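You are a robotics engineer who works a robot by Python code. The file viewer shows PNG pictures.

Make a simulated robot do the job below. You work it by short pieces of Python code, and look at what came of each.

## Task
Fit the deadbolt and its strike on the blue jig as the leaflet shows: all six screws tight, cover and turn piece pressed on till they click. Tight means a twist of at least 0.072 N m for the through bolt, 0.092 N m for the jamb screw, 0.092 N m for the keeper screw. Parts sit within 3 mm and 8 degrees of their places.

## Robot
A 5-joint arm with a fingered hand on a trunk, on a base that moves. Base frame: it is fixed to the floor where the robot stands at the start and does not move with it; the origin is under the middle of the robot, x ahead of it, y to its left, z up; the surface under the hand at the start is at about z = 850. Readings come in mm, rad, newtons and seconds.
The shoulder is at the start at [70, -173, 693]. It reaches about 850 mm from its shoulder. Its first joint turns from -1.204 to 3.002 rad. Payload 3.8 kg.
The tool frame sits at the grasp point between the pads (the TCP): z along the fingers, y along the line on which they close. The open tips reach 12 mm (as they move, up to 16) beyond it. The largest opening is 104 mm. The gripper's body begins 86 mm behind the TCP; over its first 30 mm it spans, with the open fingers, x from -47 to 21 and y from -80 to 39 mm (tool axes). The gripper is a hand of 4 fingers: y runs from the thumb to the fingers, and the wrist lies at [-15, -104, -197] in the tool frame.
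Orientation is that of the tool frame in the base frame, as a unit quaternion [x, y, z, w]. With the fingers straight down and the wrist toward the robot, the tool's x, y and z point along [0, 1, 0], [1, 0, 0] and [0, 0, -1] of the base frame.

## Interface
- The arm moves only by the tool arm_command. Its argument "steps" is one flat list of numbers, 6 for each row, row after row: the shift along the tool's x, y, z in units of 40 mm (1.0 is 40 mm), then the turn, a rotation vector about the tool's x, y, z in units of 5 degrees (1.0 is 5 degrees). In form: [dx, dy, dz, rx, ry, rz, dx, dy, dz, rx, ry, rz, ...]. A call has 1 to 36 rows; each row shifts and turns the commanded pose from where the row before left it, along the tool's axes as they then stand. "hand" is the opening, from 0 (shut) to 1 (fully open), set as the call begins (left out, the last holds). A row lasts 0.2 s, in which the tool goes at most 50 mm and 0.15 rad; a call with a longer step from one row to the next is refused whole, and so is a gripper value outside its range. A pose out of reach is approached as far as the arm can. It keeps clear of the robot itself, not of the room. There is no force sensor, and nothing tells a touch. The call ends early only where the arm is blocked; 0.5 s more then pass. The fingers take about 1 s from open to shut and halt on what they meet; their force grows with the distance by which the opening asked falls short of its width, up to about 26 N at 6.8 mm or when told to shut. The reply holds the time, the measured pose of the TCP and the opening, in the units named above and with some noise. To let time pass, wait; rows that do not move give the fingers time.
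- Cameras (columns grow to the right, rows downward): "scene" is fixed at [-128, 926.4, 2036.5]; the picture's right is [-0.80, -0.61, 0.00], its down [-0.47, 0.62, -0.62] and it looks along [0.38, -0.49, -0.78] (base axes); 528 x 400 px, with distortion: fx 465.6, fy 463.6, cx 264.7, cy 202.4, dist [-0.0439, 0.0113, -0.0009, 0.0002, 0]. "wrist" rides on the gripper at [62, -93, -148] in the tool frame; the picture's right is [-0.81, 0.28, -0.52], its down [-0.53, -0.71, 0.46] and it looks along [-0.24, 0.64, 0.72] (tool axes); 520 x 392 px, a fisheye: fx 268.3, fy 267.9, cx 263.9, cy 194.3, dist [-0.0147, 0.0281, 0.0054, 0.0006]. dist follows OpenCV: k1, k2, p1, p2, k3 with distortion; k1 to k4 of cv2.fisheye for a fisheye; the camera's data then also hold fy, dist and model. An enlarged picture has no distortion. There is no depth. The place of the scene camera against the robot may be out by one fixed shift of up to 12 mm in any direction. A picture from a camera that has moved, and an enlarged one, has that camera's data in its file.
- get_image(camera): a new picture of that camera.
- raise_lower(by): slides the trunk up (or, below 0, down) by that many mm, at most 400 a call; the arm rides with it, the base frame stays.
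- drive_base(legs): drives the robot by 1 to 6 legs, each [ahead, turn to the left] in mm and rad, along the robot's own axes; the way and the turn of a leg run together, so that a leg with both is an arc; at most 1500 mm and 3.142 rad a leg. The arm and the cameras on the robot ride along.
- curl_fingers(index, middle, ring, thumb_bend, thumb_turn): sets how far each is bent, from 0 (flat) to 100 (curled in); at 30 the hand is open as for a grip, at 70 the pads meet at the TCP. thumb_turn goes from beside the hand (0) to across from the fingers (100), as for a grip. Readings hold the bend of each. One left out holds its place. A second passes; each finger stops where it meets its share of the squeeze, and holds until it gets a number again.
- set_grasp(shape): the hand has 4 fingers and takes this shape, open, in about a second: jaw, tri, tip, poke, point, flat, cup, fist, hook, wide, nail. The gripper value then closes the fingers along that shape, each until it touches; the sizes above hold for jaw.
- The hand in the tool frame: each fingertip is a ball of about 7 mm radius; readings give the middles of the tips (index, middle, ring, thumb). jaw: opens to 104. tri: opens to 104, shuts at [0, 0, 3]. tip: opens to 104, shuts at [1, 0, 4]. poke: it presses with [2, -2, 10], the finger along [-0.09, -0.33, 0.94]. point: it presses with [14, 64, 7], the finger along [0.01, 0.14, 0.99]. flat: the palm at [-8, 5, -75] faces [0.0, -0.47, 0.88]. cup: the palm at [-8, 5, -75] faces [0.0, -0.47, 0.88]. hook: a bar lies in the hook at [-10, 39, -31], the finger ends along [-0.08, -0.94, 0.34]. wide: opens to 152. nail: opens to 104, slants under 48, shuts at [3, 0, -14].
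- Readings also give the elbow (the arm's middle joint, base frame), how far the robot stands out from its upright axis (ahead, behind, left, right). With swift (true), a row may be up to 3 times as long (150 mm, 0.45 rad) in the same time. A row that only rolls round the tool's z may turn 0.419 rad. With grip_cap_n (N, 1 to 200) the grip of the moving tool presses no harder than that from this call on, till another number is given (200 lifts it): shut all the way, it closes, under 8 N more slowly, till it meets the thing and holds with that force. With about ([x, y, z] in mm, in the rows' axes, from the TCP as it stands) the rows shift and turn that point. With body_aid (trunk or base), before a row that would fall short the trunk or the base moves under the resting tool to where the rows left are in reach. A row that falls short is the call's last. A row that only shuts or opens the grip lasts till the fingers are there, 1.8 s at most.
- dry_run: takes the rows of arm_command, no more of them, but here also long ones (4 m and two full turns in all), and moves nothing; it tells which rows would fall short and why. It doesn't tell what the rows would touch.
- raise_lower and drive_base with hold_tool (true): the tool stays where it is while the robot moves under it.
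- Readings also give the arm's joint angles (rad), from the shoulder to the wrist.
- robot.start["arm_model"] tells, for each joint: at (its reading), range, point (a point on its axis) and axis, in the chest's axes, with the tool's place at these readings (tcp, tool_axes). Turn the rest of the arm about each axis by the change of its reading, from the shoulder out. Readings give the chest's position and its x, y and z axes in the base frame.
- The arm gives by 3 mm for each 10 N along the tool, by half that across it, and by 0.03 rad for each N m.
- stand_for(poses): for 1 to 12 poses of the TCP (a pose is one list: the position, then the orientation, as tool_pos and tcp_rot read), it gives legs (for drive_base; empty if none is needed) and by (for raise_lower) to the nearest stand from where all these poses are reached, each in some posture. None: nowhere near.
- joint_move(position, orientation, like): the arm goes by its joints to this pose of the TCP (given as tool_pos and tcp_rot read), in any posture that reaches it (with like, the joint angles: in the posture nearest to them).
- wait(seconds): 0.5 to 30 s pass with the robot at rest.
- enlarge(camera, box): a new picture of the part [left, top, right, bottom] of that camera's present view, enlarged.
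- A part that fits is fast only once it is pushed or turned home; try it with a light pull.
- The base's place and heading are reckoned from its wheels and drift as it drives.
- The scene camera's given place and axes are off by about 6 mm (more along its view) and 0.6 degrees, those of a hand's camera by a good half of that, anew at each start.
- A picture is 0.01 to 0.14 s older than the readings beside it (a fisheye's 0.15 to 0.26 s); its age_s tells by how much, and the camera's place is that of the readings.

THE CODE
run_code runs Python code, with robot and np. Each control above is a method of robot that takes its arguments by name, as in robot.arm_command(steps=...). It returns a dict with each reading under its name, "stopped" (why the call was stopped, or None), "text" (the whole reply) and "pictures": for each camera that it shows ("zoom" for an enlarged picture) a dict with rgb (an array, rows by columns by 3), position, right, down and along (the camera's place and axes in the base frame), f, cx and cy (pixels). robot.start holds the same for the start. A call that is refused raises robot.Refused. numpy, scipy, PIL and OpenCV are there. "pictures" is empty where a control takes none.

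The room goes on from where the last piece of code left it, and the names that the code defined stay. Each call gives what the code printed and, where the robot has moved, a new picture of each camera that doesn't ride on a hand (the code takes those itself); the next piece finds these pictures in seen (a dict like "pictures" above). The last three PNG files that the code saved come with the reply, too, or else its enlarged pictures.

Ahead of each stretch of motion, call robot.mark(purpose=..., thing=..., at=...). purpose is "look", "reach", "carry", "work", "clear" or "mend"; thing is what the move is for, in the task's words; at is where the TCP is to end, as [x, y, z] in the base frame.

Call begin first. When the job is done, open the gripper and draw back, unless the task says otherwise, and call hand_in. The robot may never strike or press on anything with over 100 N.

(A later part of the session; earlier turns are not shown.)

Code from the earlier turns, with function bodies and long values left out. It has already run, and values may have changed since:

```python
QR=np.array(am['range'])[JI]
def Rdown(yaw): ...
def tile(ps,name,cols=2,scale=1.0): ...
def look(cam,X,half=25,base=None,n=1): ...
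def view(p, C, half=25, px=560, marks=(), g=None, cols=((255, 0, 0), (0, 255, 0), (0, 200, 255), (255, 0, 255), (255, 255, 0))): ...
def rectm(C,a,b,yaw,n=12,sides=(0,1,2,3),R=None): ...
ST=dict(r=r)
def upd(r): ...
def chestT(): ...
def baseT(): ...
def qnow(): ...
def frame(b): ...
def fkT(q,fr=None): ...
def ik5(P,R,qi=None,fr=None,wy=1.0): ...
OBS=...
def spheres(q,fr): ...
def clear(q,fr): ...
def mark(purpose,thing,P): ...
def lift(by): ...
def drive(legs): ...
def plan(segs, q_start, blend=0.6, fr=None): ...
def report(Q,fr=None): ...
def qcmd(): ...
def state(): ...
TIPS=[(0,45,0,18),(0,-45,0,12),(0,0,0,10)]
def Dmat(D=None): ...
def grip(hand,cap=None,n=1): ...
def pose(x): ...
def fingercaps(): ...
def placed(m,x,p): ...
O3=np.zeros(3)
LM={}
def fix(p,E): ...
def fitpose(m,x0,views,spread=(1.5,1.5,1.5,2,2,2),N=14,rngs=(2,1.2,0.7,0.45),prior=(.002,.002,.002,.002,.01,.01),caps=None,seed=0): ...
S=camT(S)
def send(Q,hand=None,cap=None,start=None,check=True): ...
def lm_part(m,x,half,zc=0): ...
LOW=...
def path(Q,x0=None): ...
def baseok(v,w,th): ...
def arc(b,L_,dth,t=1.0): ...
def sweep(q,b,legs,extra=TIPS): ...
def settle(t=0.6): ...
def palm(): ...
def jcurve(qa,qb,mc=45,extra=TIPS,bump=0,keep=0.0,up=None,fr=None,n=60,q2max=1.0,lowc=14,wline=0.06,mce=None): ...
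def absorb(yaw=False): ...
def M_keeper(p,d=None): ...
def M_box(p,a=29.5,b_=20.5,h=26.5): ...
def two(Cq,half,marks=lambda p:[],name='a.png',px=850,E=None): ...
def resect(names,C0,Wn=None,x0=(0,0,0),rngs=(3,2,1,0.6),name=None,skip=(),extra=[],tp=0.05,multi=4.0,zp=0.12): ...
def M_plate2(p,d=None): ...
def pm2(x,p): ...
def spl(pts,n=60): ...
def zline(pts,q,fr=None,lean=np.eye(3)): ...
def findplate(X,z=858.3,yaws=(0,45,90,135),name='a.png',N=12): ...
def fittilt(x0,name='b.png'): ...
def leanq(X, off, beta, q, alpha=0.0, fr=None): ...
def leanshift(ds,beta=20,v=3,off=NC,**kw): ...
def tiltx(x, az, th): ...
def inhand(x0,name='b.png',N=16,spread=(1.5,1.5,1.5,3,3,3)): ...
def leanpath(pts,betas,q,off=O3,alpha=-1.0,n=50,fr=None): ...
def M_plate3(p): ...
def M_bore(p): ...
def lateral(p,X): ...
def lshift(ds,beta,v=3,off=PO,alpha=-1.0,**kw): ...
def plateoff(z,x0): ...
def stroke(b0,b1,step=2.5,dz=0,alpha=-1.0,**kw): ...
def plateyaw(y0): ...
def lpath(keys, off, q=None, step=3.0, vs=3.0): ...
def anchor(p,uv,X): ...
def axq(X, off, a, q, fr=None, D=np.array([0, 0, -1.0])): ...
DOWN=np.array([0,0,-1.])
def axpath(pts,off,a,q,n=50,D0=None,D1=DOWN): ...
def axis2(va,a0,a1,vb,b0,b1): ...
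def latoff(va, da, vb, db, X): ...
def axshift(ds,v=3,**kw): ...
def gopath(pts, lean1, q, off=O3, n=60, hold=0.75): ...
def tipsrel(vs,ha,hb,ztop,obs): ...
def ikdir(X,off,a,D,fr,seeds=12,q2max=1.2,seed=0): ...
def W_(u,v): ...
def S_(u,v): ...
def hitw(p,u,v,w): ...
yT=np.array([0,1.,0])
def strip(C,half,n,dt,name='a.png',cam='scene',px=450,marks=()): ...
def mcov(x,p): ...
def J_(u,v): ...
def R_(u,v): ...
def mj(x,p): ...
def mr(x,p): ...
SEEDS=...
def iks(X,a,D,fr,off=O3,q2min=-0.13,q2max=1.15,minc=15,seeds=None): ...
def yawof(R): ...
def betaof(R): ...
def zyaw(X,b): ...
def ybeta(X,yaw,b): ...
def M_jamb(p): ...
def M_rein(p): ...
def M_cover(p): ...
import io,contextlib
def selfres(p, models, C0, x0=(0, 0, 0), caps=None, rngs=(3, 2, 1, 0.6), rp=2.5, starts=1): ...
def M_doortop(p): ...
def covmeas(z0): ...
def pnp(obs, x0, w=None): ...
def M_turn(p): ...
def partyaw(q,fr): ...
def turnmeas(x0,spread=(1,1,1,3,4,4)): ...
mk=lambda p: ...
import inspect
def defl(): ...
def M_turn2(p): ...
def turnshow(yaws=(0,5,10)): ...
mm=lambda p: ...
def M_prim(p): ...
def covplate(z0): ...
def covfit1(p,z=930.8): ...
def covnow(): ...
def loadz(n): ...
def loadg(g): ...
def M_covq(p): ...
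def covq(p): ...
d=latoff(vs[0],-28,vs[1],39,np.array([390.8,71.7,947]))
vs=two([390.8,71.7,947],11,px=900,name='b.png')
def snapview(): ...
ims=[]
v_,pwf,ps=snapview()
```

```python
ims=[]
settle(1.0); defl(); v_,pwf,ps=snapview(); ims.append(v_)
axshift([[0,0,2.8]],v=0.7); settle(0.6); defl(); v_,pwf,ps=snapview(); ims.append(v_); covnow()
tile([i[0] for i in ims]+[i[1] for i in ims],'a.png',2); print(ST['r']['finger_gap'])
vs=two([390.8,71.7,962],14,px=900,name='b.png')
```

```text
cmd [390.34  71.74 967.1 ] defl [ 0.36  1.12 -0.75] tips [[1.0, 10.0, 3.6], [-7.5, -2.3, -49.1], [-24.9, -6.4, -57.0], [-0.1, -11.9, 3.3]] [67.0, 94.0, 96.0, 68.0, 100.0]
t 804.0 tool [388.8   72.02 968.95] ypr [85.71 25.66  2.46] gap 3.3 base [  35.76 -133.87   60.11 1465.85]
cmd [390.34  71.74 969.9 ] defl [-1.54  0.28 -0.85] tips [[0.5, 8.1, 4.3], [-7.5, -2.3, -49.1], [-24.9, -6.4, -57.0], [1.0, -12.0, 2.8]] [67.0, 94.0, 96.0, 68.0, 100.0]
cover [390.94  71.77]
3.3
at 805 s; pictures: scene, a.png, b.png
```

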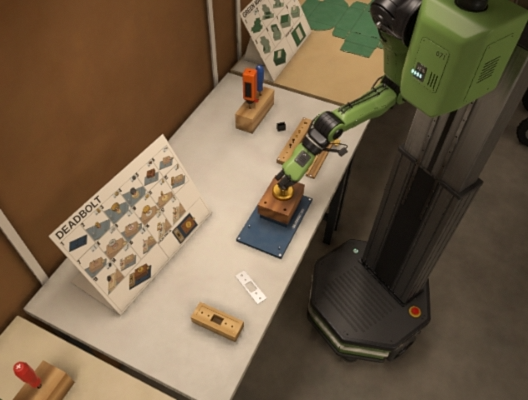

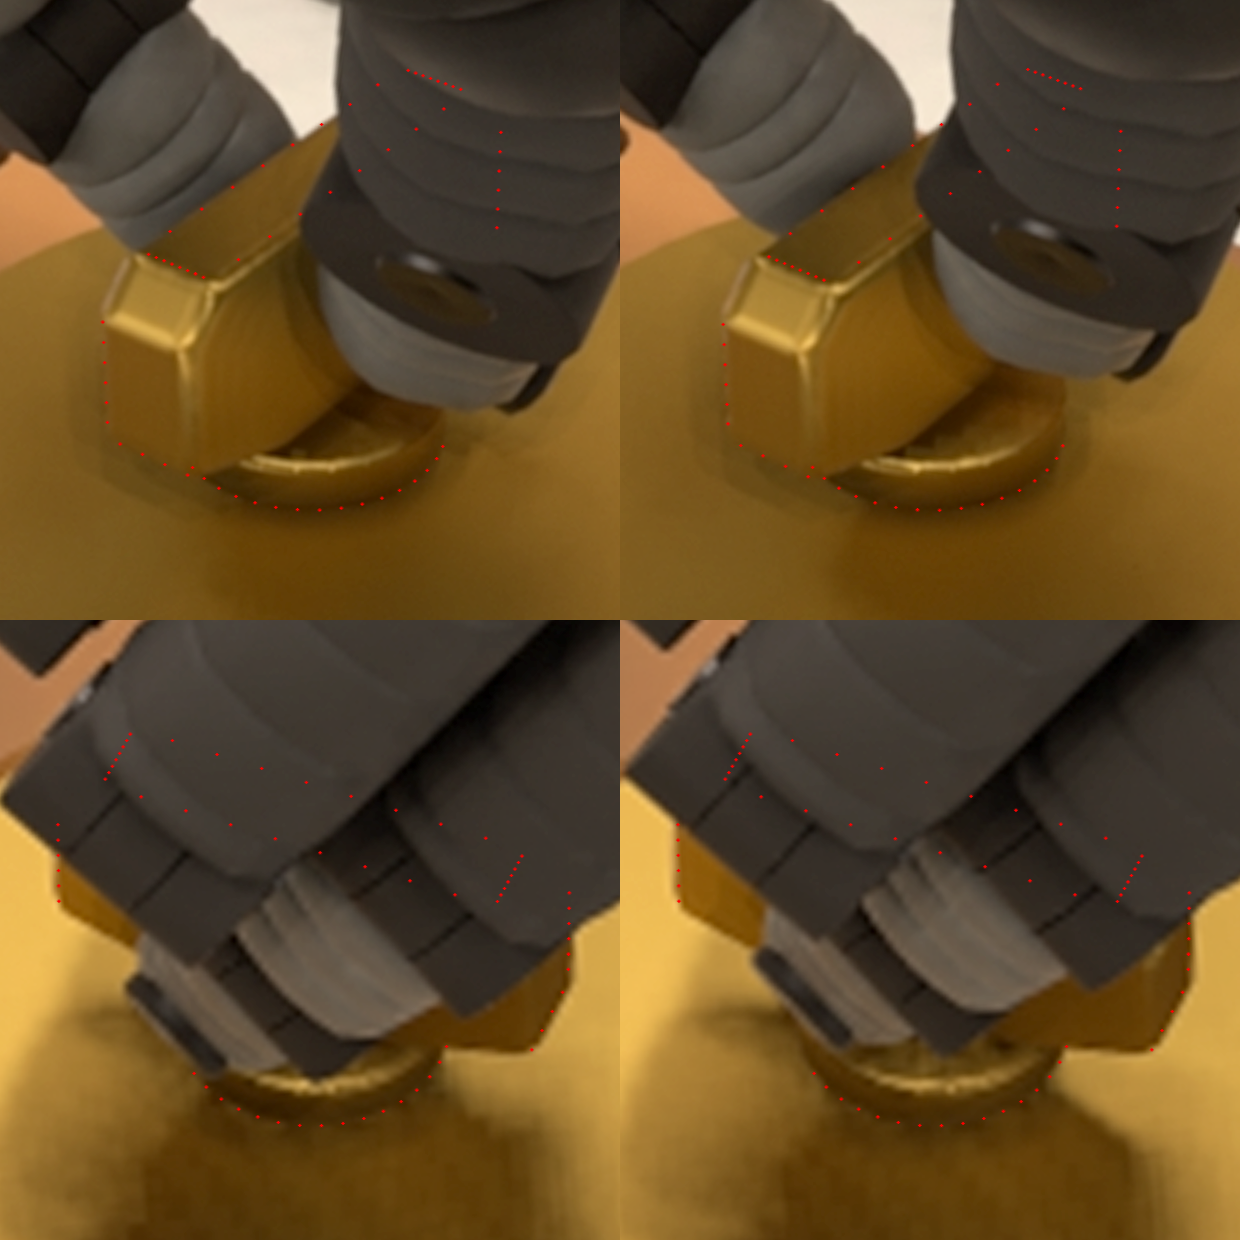

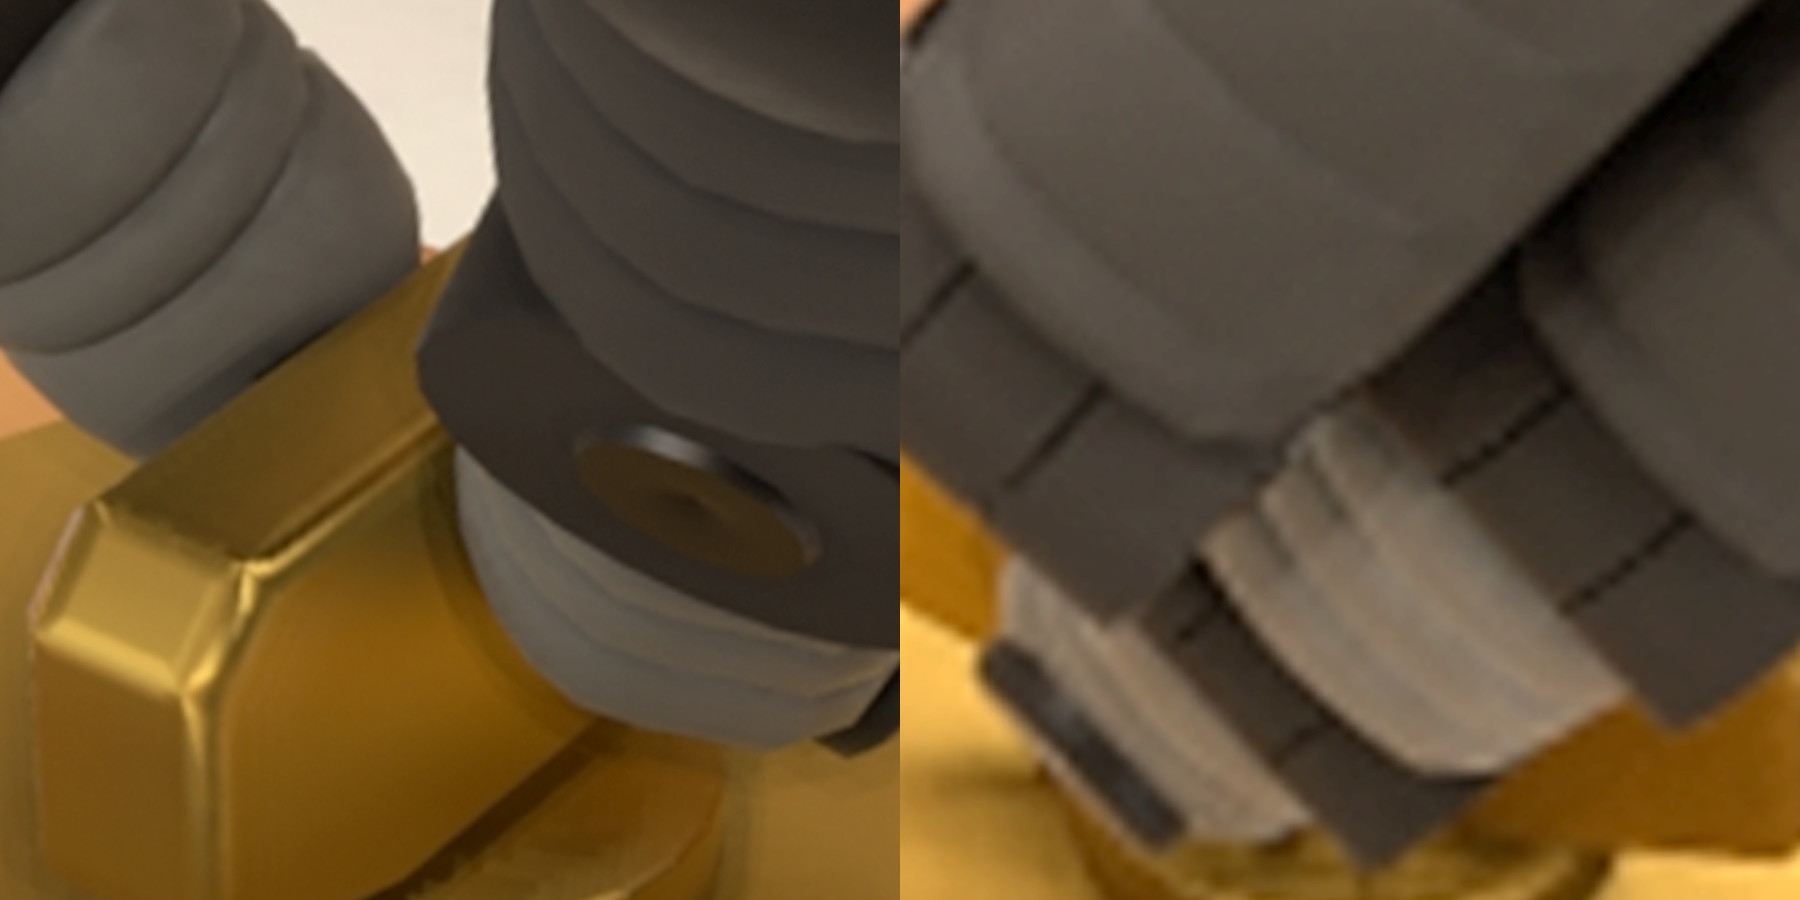

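```python
mark('clear','turn piece',ST['cmd'][0]+[0,0,30])
grip(34/104)
v_,pwf,ps=snapview(); covnow(); tile(v_,'a.png',2)
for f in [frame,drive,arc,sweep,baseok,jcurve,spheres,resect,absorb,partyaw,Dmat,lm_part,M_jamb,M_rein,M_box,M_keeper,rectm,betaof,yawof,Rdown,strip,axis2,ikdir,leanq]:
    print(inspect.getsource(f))
print(OBS); print(LOW); print({k:{a_:b_ for a_,b_ in v.items() if a_!='m'} for k,v in LM.items()}); print(SEEDS,QR)
```

```text
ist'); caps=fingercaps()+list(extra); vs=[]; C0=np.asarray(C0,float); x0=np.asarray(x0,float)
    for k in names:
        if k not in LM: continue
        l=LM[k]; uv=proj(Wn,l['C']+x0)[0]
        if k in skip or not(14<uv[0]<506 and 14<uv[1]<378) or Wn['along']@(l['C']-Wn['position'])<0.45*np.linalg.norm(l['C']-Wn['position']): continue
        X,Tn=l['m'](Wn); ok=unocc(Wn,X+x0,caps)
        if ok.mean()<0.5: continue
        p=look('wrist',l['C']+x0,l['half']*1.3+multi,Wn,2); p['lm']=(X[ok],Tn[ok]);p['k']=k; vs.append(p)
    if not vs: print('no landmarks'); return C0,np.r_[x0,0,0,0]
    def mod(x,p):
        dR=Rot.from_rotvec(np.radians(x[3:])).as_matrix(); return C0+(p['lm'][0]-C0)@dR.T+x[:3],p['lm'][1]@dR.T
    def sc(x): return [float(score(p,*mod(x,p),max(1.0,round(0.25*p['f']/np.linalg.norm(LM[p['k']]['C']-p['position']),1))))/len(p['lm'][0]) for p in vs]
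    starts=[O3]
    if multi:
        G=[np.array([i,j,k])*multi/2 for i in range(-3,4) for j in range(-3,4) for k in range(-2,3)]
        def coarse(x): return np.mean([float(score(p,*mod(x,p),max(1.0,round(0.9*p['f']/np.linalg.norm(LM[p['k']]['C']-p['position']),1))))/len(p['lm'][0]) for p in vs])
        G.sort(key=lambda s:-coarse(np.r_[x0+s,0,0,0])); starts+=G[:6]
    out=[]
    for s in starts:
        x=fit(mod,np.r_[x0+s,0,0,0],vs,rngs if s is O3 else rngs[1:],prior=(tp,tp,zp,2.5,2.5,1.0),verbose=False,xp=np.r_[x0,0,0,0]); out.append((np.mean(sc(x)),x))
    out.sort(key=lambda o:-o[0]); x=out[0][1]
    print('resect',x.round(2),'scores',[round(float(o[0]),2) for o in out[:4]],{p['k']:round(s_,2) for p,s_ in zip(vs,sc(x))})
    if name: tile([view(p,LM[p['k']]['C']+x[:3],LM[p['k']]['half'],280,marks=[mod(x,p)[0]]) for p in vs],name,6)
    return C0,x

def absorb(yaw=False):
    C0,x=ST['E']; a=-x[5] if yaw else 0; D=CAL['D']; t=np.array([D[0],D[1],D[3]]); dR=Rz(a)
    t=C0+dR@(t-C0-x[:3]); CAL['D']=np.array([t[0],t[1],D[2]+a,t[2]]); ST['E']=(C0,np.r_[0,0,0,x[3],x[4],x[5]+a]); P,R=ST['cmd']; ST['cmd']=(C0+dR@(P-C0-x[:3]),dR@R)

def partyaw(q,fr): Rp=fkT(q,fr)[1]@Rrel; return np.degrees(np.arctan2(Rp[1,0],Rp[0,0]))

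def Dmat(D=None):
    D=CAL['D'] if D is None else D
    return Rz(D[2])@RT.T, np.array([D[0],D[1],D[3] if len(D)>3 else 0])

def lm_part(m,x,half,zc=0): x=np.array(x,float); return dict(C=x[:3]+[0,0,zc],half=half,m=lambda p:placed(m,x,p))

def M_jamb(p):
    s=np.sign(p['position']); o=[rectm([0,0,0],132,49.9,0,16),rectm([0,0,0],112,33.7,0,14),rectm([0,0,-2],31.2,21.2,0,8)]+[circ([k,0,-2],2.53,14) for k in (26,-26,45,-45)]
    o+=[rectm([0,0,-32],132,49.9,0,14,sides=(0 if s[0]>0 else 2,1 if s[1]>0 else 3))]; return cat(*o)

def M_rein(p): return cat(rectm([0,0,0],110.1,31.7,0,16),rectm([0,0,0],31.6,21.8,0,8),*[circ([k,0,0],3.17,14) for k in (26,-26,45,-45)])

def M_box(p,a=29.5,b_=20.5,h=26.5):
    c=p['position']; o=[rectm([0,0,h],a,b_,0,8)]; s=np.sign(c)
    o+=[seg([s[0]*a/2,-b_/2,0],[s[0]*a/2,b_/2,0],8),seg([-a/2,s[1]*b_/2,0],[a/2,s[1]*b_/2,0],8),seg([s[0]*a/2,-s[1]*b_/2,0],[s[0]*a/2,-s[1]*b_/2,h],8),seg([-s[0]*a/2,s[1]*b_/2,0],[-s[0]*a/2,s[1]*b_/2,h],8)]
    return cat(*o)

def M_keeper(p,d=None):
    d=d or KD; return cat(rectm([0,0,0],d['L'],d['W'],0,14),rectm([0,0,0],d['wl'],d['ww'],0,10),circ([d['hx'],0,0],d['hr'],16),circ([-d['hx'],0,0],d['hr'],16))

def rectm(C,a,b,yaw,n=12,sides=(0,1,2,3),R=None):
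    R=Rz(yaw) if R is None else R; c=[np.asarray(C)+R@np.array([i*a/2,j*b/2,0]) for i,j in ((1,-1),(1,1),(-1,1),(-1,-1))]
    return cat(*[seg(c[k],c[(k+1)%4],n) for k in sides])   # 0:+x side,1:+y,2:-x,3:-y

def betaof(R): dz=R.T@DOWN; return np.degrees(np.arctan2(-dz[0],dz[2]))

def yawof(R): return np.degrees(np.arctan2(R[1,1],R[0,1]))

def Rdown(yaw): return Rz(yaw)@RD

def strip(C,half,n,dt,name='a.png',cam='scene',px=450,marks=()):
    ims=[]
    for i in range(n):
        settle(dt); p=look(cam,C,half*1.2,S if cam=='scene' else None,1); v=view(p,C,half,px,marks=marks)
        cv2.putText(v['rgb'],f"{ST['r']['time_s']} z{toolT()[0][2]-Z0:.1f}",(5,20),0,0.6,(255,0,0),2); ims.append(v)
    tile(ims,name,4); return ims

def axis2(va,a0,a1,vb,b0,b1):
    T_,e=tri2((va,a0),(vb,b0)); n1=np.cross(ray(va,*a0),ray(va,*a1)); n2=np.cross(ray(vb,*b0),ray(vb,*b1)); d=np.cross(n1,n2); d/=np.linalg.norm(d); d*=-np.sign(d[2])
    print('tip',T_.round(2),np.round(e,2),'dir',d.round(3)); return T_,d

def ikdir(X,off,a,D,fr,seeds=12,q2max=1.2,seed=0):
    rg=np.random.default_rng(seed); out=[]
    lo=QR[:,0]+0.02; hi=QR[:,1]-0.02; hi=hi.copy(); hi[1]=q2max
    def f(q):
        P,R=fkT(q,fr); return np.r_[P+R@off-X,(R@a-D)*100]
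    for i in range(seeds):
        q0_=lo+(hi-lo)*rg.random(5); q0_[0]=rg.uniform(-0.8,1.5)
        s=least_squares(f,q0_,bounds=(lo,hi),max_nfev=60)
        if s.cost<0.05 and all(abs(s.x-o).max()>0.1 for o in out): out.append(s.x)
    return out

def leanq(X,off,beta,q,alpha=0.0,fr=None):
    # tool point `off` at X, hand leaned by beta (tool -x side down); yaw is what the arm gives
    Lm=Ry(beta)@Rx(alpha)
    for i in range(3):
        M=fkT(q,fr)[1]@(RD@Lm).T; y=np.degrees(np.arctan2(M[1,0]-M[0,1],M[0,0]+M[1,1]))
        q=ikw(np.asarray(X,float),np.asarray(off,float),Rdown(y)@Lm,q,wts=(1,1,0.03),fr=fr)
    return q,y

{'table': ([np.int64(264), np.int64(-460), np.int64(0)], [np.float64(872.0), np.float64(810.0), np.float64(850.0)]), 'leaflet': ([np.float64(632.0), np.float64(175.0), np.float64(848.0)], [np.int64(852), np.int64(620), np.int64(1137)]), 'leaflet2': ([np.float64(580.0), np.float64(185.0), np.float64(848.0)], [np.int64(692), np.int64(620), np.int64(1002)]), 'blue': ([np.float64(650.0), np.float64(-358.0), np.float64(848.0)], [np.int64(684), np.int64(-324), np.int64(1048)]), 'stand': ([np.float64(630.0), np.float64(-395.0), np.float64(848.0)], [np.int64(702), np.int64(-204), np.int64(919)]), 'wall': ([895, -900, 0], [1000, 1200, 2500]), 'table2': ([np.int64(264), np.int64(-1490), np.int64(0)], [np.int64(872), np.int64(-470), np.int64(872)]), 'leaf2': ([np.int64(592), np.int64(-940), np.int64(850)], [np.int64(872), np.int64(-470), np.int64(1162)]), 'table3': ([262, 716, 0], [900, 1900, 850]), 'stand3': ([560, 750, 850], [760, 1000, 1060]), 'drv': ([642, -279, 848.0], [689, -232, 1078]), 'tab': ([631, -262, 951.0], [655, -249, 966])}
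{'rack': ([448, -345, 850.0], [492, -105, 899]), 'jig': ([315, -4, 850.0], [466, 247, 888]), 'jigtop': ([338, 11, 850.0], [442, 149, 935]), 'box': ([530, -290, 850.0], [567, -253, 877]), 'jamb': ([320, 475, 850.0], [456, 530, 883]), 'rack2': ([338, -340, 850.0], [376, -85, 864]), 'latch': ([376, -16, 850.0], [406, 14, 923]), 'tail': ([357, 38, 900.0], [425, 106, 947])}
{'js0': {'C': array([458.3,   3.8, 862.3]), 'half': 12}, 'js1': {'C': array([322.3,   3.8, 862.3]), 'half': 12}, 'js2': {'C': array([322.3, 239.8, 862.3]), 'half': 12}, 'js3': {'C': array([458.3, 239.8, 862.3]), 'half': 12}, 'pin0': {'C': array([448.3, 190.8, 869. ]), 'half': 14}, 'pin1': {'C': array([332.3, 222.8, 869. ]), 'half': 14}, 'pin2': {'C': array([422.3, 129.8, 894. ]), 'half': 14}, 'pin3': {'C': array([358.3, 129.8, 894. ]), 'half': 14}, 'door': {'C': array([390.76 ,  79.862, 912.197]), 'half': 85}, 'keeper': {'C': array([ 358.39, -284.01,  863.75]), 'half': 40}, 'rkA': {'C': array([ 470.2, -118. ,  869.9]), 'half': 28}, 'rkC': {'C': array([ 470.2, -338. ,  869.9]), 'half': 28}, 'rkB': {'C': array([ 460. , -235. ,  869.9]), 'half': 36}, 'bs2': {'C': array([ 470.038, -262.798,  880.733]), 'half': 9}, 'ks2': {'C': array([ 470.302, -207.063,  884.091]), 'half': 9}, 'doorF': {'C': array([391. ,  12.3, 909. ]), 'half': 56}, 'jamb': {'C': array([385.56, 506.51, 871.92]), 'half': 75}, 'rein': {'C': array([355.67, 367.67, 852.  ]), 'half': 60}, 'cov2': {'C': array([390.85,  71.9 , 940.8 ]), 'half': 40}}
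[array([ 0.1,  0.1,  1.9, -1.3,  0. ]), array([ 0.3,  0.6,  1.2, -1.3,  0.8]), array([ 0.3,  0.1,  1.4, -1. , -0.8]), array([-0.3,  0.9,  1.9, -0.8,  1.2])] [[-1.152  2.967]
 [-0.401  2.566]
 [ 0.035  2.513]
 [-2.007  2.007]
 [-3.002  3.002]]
at 810 s; pictures: scene, a.png
```

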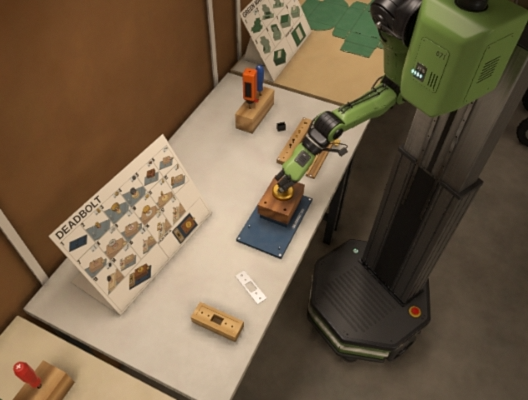

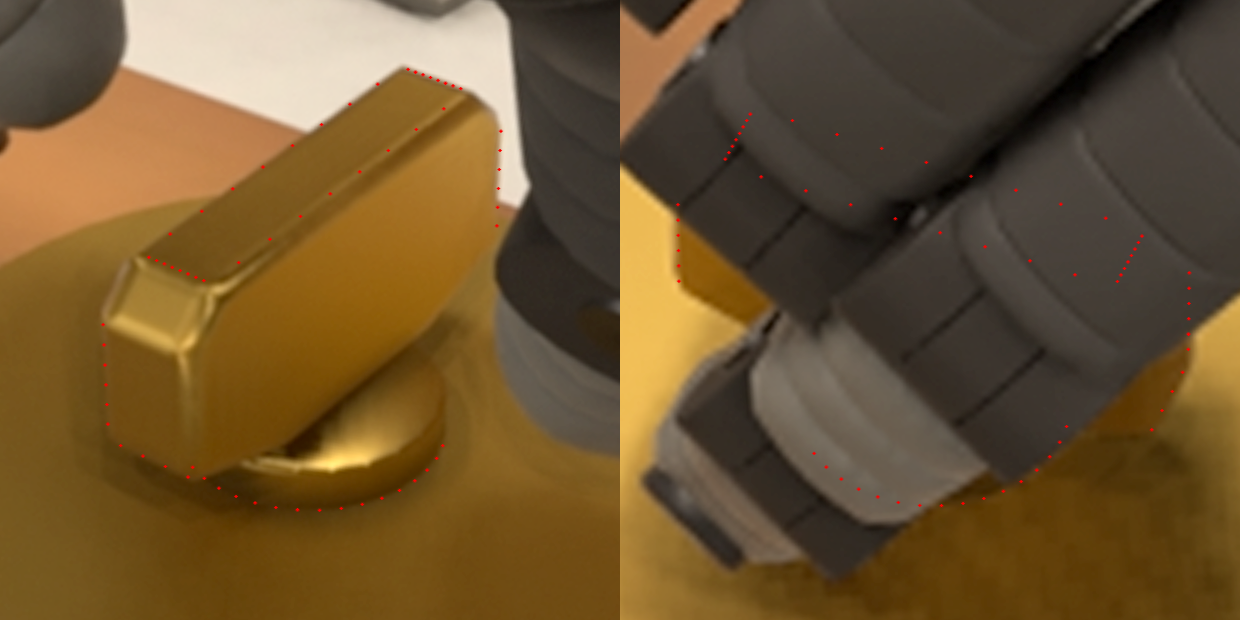

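```python
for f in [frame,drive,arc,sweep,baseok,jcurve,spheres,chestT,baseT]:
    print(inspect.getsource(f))
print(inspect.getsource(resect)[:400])
JPICK=np.array([385.56,506.5,868.]); JPL=np.array([390.3,206.8,880.])
bx,by=baseT()[:2]
for h in (1260,1320,1380,1440,1480):
    print(h,'pick ',[ (th,round(float(ybeta(JPICK,90,[bx,by,th,h])),1)) for th in (60,70,80,90,100,110)])
    print(h,'place',[ (th,round(float(ybeta(JPL,90,[bx,by,th,h])),1)) for th in (40,50,60,70,80,90,100,110)])
```

```text
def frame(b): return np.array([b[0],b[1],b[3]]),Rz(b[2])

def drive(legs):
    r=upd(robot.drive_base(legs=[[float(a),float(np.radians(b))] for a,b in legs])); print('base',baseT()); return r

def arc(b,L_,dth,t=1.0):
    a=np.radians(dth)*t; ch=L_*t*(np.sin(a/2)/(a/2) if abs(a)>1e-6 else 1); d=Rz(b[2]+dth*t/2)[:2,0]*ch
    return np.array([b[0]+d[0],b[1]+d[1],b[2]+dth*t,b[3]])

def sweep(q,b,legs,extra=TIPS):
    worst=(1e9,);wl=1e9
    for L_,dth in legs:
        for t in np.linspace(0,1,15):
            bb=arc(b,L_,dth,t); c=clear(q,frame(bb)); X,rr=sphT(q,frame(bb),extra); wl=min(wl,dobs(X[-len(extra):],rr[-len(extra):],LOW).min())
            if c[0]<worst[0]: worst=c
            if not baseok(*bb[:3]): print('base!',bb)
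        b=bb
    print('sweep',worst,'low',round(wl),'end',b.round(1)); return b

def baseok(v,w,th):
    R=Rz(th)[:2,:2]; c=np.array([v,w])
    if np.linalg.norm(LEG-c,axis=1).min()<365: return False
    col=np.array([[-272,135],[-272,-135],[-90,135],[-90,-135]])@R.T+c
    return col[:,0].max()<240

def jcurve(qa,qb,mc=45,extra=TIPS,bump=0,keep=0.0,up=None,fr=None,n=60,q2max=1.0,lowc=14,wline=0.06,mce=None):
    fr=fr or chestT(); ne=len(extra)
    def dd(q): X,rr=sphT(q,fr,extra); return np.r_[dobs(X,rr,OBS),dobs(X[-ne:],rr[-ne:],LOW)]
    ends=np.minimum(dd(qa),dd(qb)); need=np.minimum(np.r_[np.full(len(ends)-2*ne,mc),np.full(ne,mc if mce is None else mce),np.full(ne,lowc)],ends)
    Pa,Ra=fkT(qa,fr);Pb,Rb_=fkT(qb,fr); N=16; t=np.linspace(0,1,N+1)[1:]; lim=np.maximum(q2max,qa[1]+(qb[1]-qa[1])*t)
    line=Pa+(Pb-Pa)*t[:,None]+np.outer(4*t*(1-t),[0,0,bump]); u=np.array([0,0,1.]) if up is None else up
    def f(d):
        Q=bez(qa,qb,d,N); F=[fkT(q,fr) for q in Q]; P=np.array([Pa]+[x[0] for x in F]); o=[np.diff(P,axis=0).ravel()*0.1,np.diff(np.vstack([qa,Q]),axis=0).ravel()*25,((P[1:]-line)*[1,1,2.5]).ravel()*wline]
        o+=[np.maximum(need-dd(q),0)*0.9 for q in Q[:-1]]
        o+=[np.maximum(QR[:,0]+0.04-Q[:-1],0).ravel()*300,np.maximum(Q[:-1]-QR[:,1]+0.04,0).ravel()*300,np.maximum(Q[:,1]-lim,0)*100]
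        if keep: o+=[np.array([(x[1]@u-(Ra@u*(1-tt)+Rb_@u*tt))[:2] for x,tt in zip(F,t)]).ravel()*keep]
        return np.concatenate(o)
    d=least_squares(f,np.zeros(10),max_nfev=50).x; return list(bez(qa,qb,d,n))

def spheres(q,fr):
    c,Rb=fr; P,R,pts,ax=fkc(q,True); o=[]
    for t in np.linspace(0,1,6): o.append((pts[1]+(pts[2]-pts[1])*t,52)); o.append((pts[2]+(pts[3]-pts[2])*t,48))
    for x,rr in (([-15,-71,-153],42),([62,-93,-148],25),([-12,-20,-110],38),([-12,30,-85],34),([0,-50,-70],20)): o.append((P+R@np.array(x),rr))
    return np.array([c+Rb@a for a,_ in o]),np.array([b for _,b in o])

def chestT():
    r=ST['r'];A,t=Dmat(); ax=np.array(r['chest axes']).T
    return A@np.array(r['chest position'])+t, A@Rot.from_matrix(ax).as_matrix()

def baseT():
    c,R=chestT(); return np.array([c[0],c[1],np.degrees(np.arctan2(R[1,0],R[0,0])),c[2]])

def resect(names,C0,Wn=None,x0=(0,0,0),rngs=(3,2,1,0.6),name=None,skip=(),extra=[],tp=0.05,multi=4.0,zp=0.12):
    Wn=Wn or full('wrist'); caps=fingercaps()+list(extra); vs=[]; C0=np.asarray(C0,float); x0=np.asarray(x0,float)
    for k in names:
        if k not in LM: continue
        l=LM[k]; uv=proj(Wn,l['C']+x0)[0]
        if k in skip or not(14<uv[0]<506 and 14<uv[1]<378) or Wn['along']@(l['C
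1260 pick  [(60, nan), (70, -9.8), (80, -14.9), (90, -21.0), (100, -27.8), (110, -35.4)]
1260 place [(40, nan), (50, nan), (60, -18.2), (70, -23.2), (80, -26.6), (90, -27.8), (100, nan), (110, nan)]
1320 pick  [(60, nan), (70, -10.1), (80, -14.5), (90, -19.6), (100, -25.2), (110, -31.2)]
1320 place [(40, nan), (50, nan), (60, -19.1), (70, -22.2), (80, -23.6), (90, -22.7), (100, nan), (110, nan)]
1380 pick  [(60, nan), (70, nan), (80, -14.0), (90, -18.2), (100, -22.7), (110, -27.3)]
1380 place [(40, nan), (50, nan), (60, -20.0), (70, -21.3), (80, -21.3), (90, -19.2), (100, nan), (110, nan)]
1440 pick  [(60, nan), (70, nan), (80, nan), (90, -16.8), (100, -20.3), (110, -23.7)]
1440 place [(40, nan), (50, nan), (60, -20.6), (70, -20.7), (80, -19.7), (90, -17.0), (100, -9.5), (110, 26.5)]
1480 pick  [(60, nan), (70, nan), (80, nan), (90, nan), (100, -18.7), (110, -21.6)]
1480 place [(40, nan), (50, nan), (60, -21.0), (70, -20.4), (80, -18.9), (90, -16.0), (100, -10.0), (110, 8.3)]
at 810 s; pictures: none, as the robot has not moved
```

```python
LOW['tail']=([357,38,900.],[425,106,968]); print(TIPS)
b=baseT(); q=qcmd(); P,R=ST['cmd']
Qu=gopath([P+[0,0,22],P+[-4,8,60]],(-22,-2),q,n=20)
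b1=sweep(Qu[-1],b,[(0,30)]); b1[3]=1400; fr1=frame(b1); print(fkT(Qu[-1],fr1)[0])
W_=np.array([0,1,0.])
for X in ([385.56,506.5,874],[385.56,506.5,925],[390.3,206.8,886],[390.3,206.8,930]):
    s=iks(X,yT,W_,fr1); print(X,s[0].round(2),round(betaof(fkT(s[0],fr1)[1]),2),clear(s[0],fr1))
```

```text
[(0, 45, 0, 18), (0, -45, 0, 12), (0, 0, 0, 10)]
from lean -26.4 -4.9 yaw -> 82.2
sweep (216, 'leaflet2') low 48 end [  35.6 -134.    90.1 1465.8]
[231.442 227.273 963.736]
[385.56, 506.5, 874] [ 0.53  0.25  0.89 -0.76 -0.16] -17.94 (71, 'table')
[385.56, 506.5, 925] [ 0.5   0.27  1.11 -0.95 -0.16] -19.15 (121, 'table')
[390.3, 206.8, 886] [-0.5   0.59  2.01 -0.91  0.34] -18.53 (82, 'table')
[390.3, 206.8, 930] [-0.52  0.68  2.15 -1.05  0.4 ] -20.7 (125, 'table')
at 810 s; pictures: scene
```

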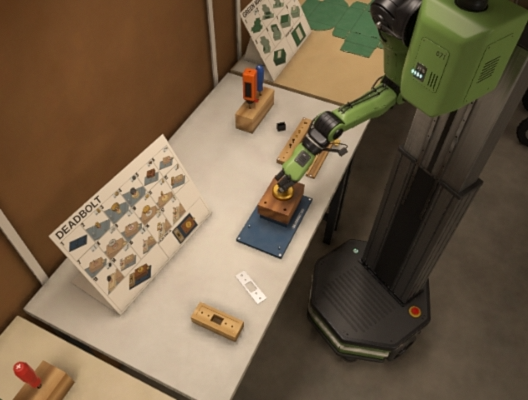

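```python
Qu=gopath([P+[0,0,22],P+[-4,8,52]],(-22,-2),q,n=20)
Q=plan([(Qu,22)],q); send(Q,cap=200)
mark('reach','jamb block',[385.56,506.5,874])
drive([(0,30)]); upd(robot.set_grasp(shape='tri')); lift(1400-baseT()[3]); q=qcmd(); state()
fr=chestT(); qa=iks([385.56,506.5,925],yT,W_,fr)[0]
Qc=jcurve(q,qa,mc=45,bump=10); Q=plan([(Qc,42)],q); report(Q); path(Q)
```

```text
from lean -26.4 -4.9 yaw -> 82.3
t 811.2 tool [ 385.38   79.94 1020.35] ypr [82.6  21.63 -0.82] gap 29.9 base [  35.58 -134.24   60.11 1465.85]
base [  36.011 -134.122   89.868 1465.85 ]
t 815.7 tool [233.12 225.33 956.05] ypr [112.26  18.93   9.96] gap 96.3 base [  35.8  -134.18   89.8  1399.85]
rows 11 clear (121, 'table') end [385.6 506.5 925. ] [90.   18.64 -0.  ] [ 0.51  0.26  1.11 -0.95 -0.16]
[[237.5 233.4 955.7 112.2  19.5  10.2   0.1]
 [248.1 254.4 955.4 111.7  20.4  10.8   0.1]
 [263.5 284.4 954.7 110.5  21.5  11.    0.2]
 [282.  319.4 953.2 108.5  22.5  10.7   0.2]
 [300.9 354.8 950.5 106.   23.1   9.7   0.2]
 [320.  390.  946.5 102.9  23.1   8.1   0.2]
 [339.3 425.1 941.3  99.5  22.6   6.2   0.3]
 [358.1 459.  935.2  95.9  21.5   3.9   0.3]
 [373.1 485.3 929.9  92.8  20.2   1.9   0.3]
 [382.3 501.  926.4  90.8  19.1   0.5   0.3]
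 [385.6 506.5 925.   90.   18.6  -0.    0.3]]
at 818 s; pictures: scene
```

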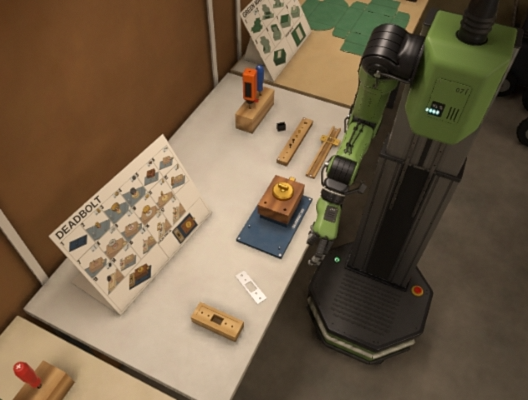

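```python
send(Q,hand=72/104); settle(0.6)
ST['E']=resect(['jamb','rein'],[385,480,880],name='a.png',multi=5.0); print(ST['r']['fingertips'])
vs=two([385.56,506.5,890],80,px=900,name='b.png',marks=lambda p:[LM['jamb']['m'](p)[0]])
```

```text
t 823.1 tool [384.12 509.33 926.55] ypr [90.03 18.38 -0.21] gap 74.4 base [  35.93 -134.     89.8  1399.85]
resect [ 2.85  1.21 -0.13 -0.01  0.02 -0.19] scores [0.71, 0.71, 0.71, 0.71] {'jamb': 0.71}
[[7.8, 42.9, 3.7], [-7.8, 43.5, 3.7], [-25.3, -7.3, -56.2], [0.1, -44.2, 3.8]]
at 824 s; pictures: scene, a.png, b.png
```

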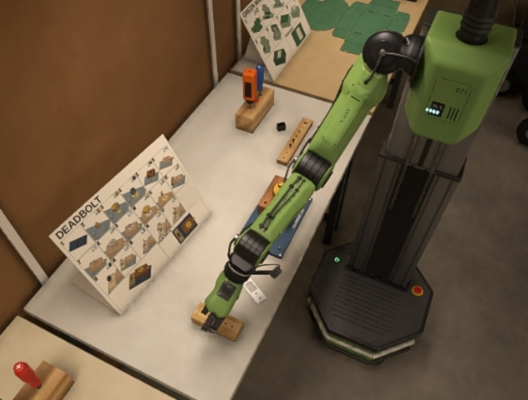

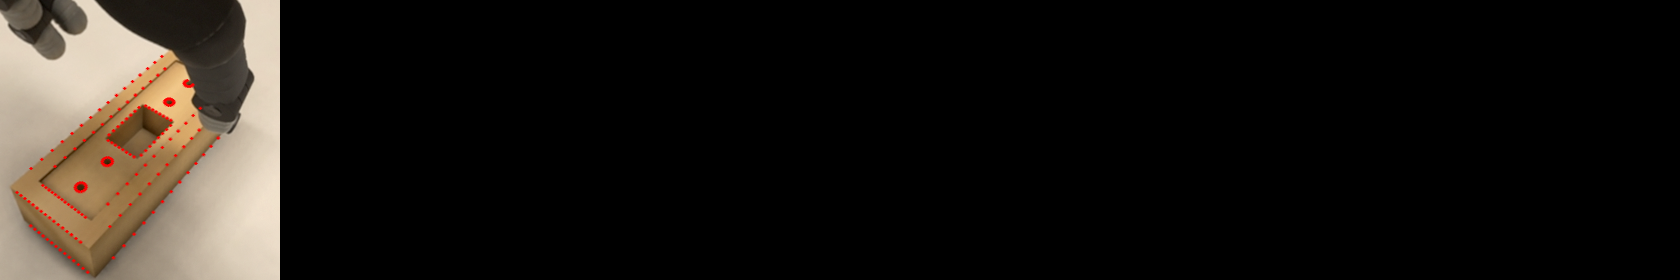

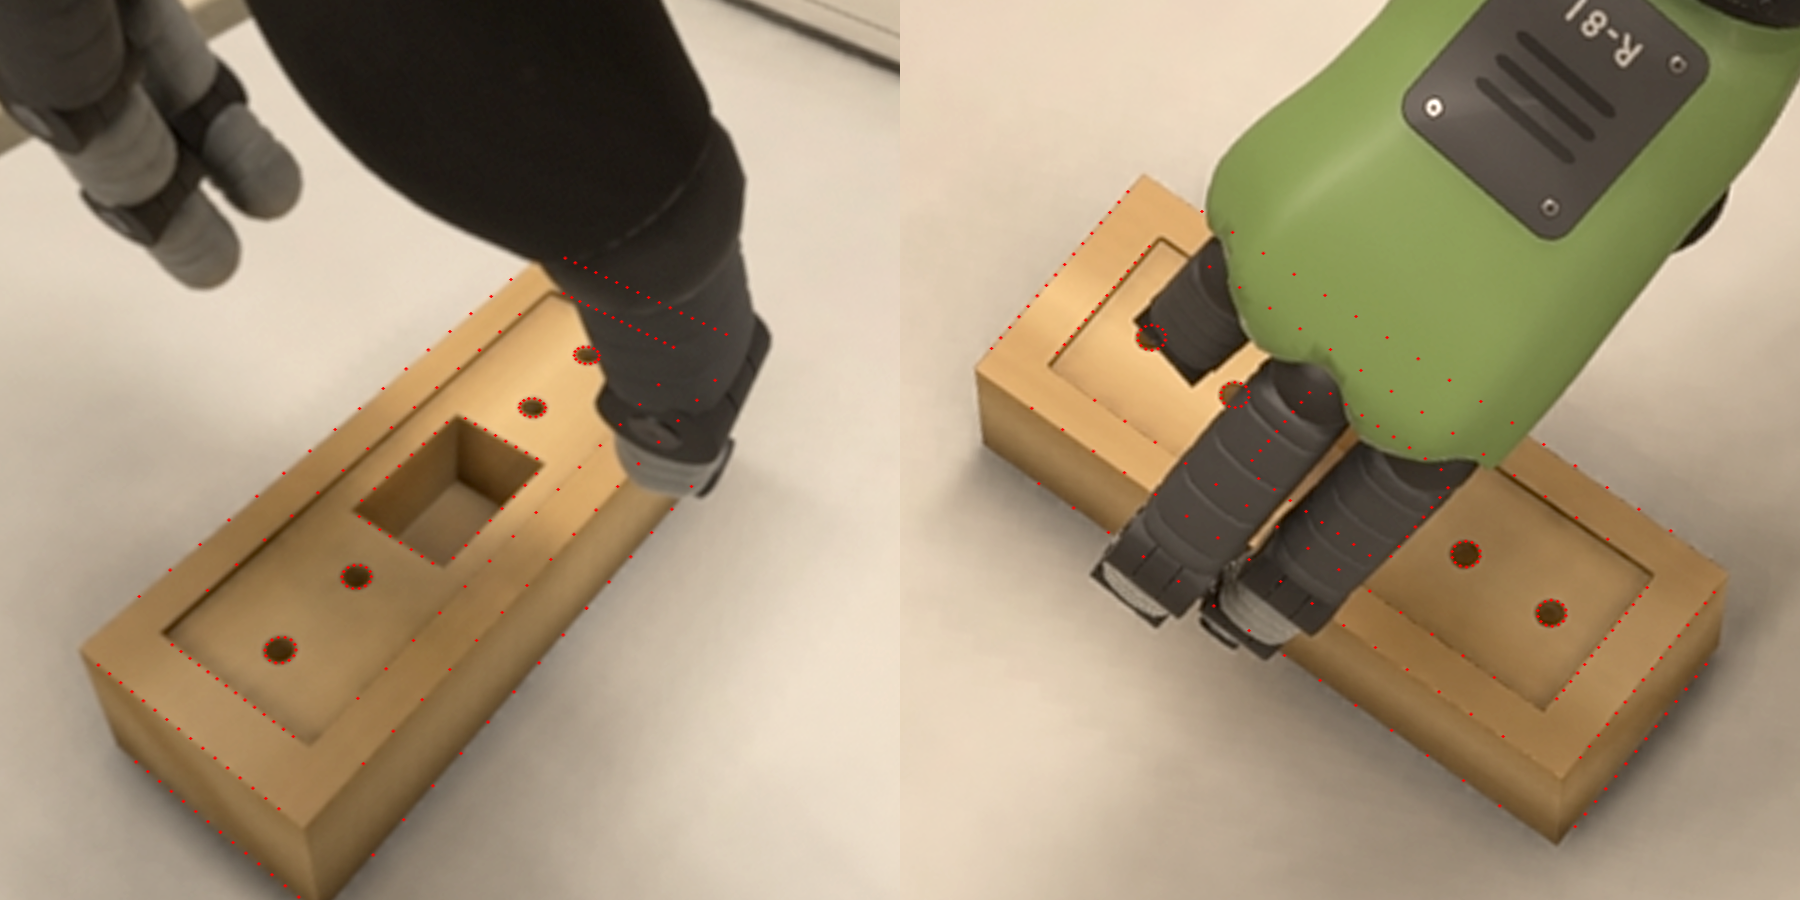

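```python
absorb(); q=ik5(*ST['cmd'],qnow()); fr=chestT()
def ypath(pts,q,D=W_,n=20,off=O3):
    P,R=fkT(q); o=[]
    for X in spl([P+R@off]+[np.array(p,float) for p in pts],n): q=axq(X,off,yT,q,D=D); o.append(q)
    return o
Q=plan([(ypath([[385.8,506.0,900],[385.8,506.0,875]],q),16)],q); report(Q); send(Q); settle(0.5)
grip(0,cap=15); settle(0.5); defl()
ps=look('scene',[385.56,506.5,875],80,S,5); pw=look('wrist',[385.56,506.5,875],85,None,3)
xs=fitpose(M_jamb,[385.56,506.5,882,0,0,0],[ps],N=6,prior=(.002,.002,50,.002,50,50),spread=(1,1,0,1,0,0))
tile([view(p,[385.56,506.5,880],75,900,marks=[placed(M_jamb,xs,p)[0]]) for p in (fix(pw,ST['E']),ps)],'a.png',2)
```

```text
rows 4 clear (72, 'table') end [385.8 506.  875. ] [90.   17.76  0.  ] [ 0.54  0.25  0.88 -0.75 -0.17]
t 824.9 tool [385.9  506.8  875.18] ypr [90.15 17.98  0.19] gap 74.4 base [  33.1  -135.11   89.8  1399.98]
t 827.1 tool [385.74 506.52 875.28] ypr [90.15 17.98  0.19] gap 44.1 base [  33.06 -135.31   89.8  1399.98]
[[8.9, 27.3, 3.8], [-8.6, 27.3, 4.2], [-24.6, -7.2, -56.9], [-0.2, -34.5, 3.3]] [54.0, 55.0, 96.0, 51.0, 100.0]
cmd [385.8 506.  875. ] defl [-0.02  0.72  0.18] tips [[8.3, 25.4, 4.1], [-9.1, 26.2, 4.0], [-25.3, -7.3, -61.2], [-0.5, -34.1, 3.6]] [55.0, 55.0, 99.0, 53.0, 100.0]
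  score 0.456 [385.53 505.16 882.    -0.79   0.     0.  ]
  score 0.456 [385.52 505.09 882.    -0.74  -0.     0.  ]
  score 0.456 [385.52 505.09 882.    -0.75  -0.     0.  ]
at 828 s; pictures: scene, a.png
```

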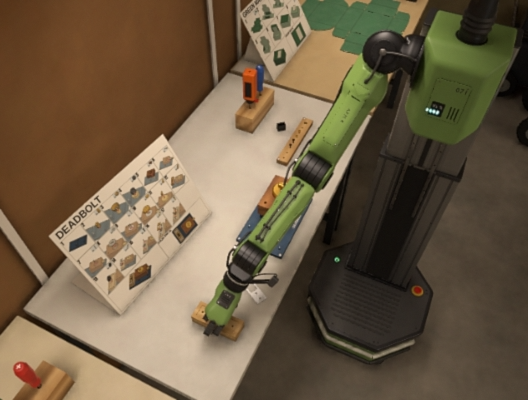

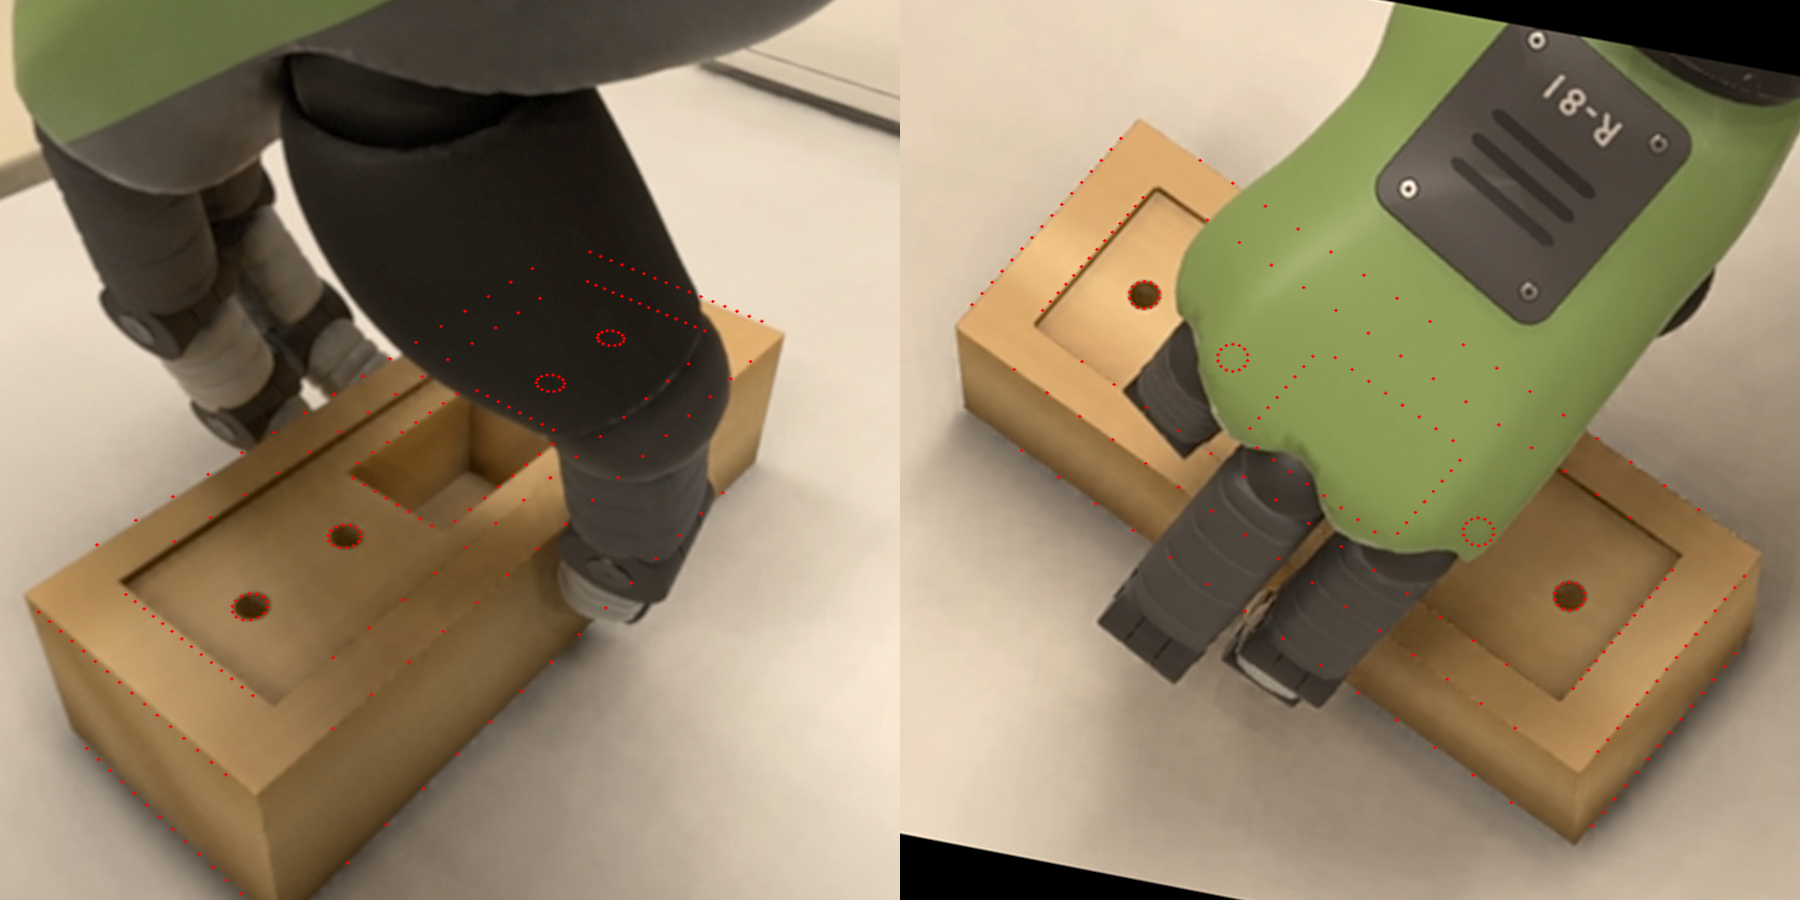

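```python
P,R=ST['cmd']; q=ik5(P,R,qnow()); C,Rp=pose(xs); a=R.T@DOWN; off=R.T@(C-P); Rrel=R.T@Rp
del LOW['jamb']; mark('carry','jamb block',[390.3,207.8,887])
Qp=axpath([C+[0,0,18],C+[0,-12,42],[388,380,940],[390.3,245,930],[390.3,206.8,915]],off,a,q,n=70)
Q=plan([(Qp[:8],12),(Qp[8:60],32),(Qp[60:],14)],q); report(Q); print(partyaw(Q[-1],None)); send(Q); settle(0.7); defl()
ST['E']=resect(['js1','js2','js3','pin0','pin1','door','cov2'],[390,180,890],name='a.png',extra=[(np.array([335,206.8,900.]),np.array([445,206.8,900.]),28)])
ps=look('scene',[390.3,206.8,895],85,S,5); pw=fix(look('wrist',[390.3,206.8,895],95,None,3),ST['E'])
x=fitpose(M_jamb,[390.3,206.8,915,0,0,0],[ps,pw],N=12,spread=(1.5,1.5,1.5,1,1,1),caps=fingercaps()+palm())
pm=lambda p:[placed(M_jamb,x,p)[0],LM['pin0']['m'](p)[0],LM['pin1']['m'](p)[0],LM['door']['m'](p)[0]]
tile([view(p,[390.3,206.8,895],85,950,marks=pm(p)) for p in (pw,ps)],'b.png',2)
```

```text
rows 17 clear (80, 'table') end [390.6 207.6 908. ] [85.85 17.71 -1.29] [-0.48  0.62  2.07 -1.02  0.42]
-4.938265846874585
t 831.4 tool [390.12 208.65 907.48] ypr [85.83 17.74 -1.37] gap 41.6 base [  33.31 -135.56   89.8  1399.98]
cmd [390.63 207.62 908.  ] defl [ 0.94  1.15 -0.02] tips [[8.3, 25.4, 4.1], [-9.1, 26.2, 4.0], [-25.4, -3.7, -65.2], [-0.5, -34.1, 3.6]] [55.0, 56.0, 100.0, 53.0, 100.0]
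no landmarks
code13:67: RuntimeWarning: Mean of empty slice.
  sc=p['f']/np.linalg.norm(X.mean(0)-p['position']); k=max(rng*sc,2.0); s=np.linspace(-k,k,41)
numpy/_core/_methods.py:136: RuntimeWarning: invalid value encountered in divide
  ret = um.true_divide(
numpy/_core/fromnumeric.py:3860: RuntimeWarning: Mean of empty slice.
  return _methods._mean(a, axis=axis, dtype=dtype,
numpy/_core/_methods.py:144: RuntimeWarning: invalid value encountered in divide
  ret = ret.dtype.type(ret / rcount)
  score 0.779 [392.86 206.15 914.47  -4.76  -0.21   1.12]
  score 0.779 [392.87 206.12 914.43  -4.76  -0.18   1.11]
  score 0.779 [392.86 206.17 914.49  -4.76  -0.22   1.11]
at 832 s; pictures: scene, b.png
```

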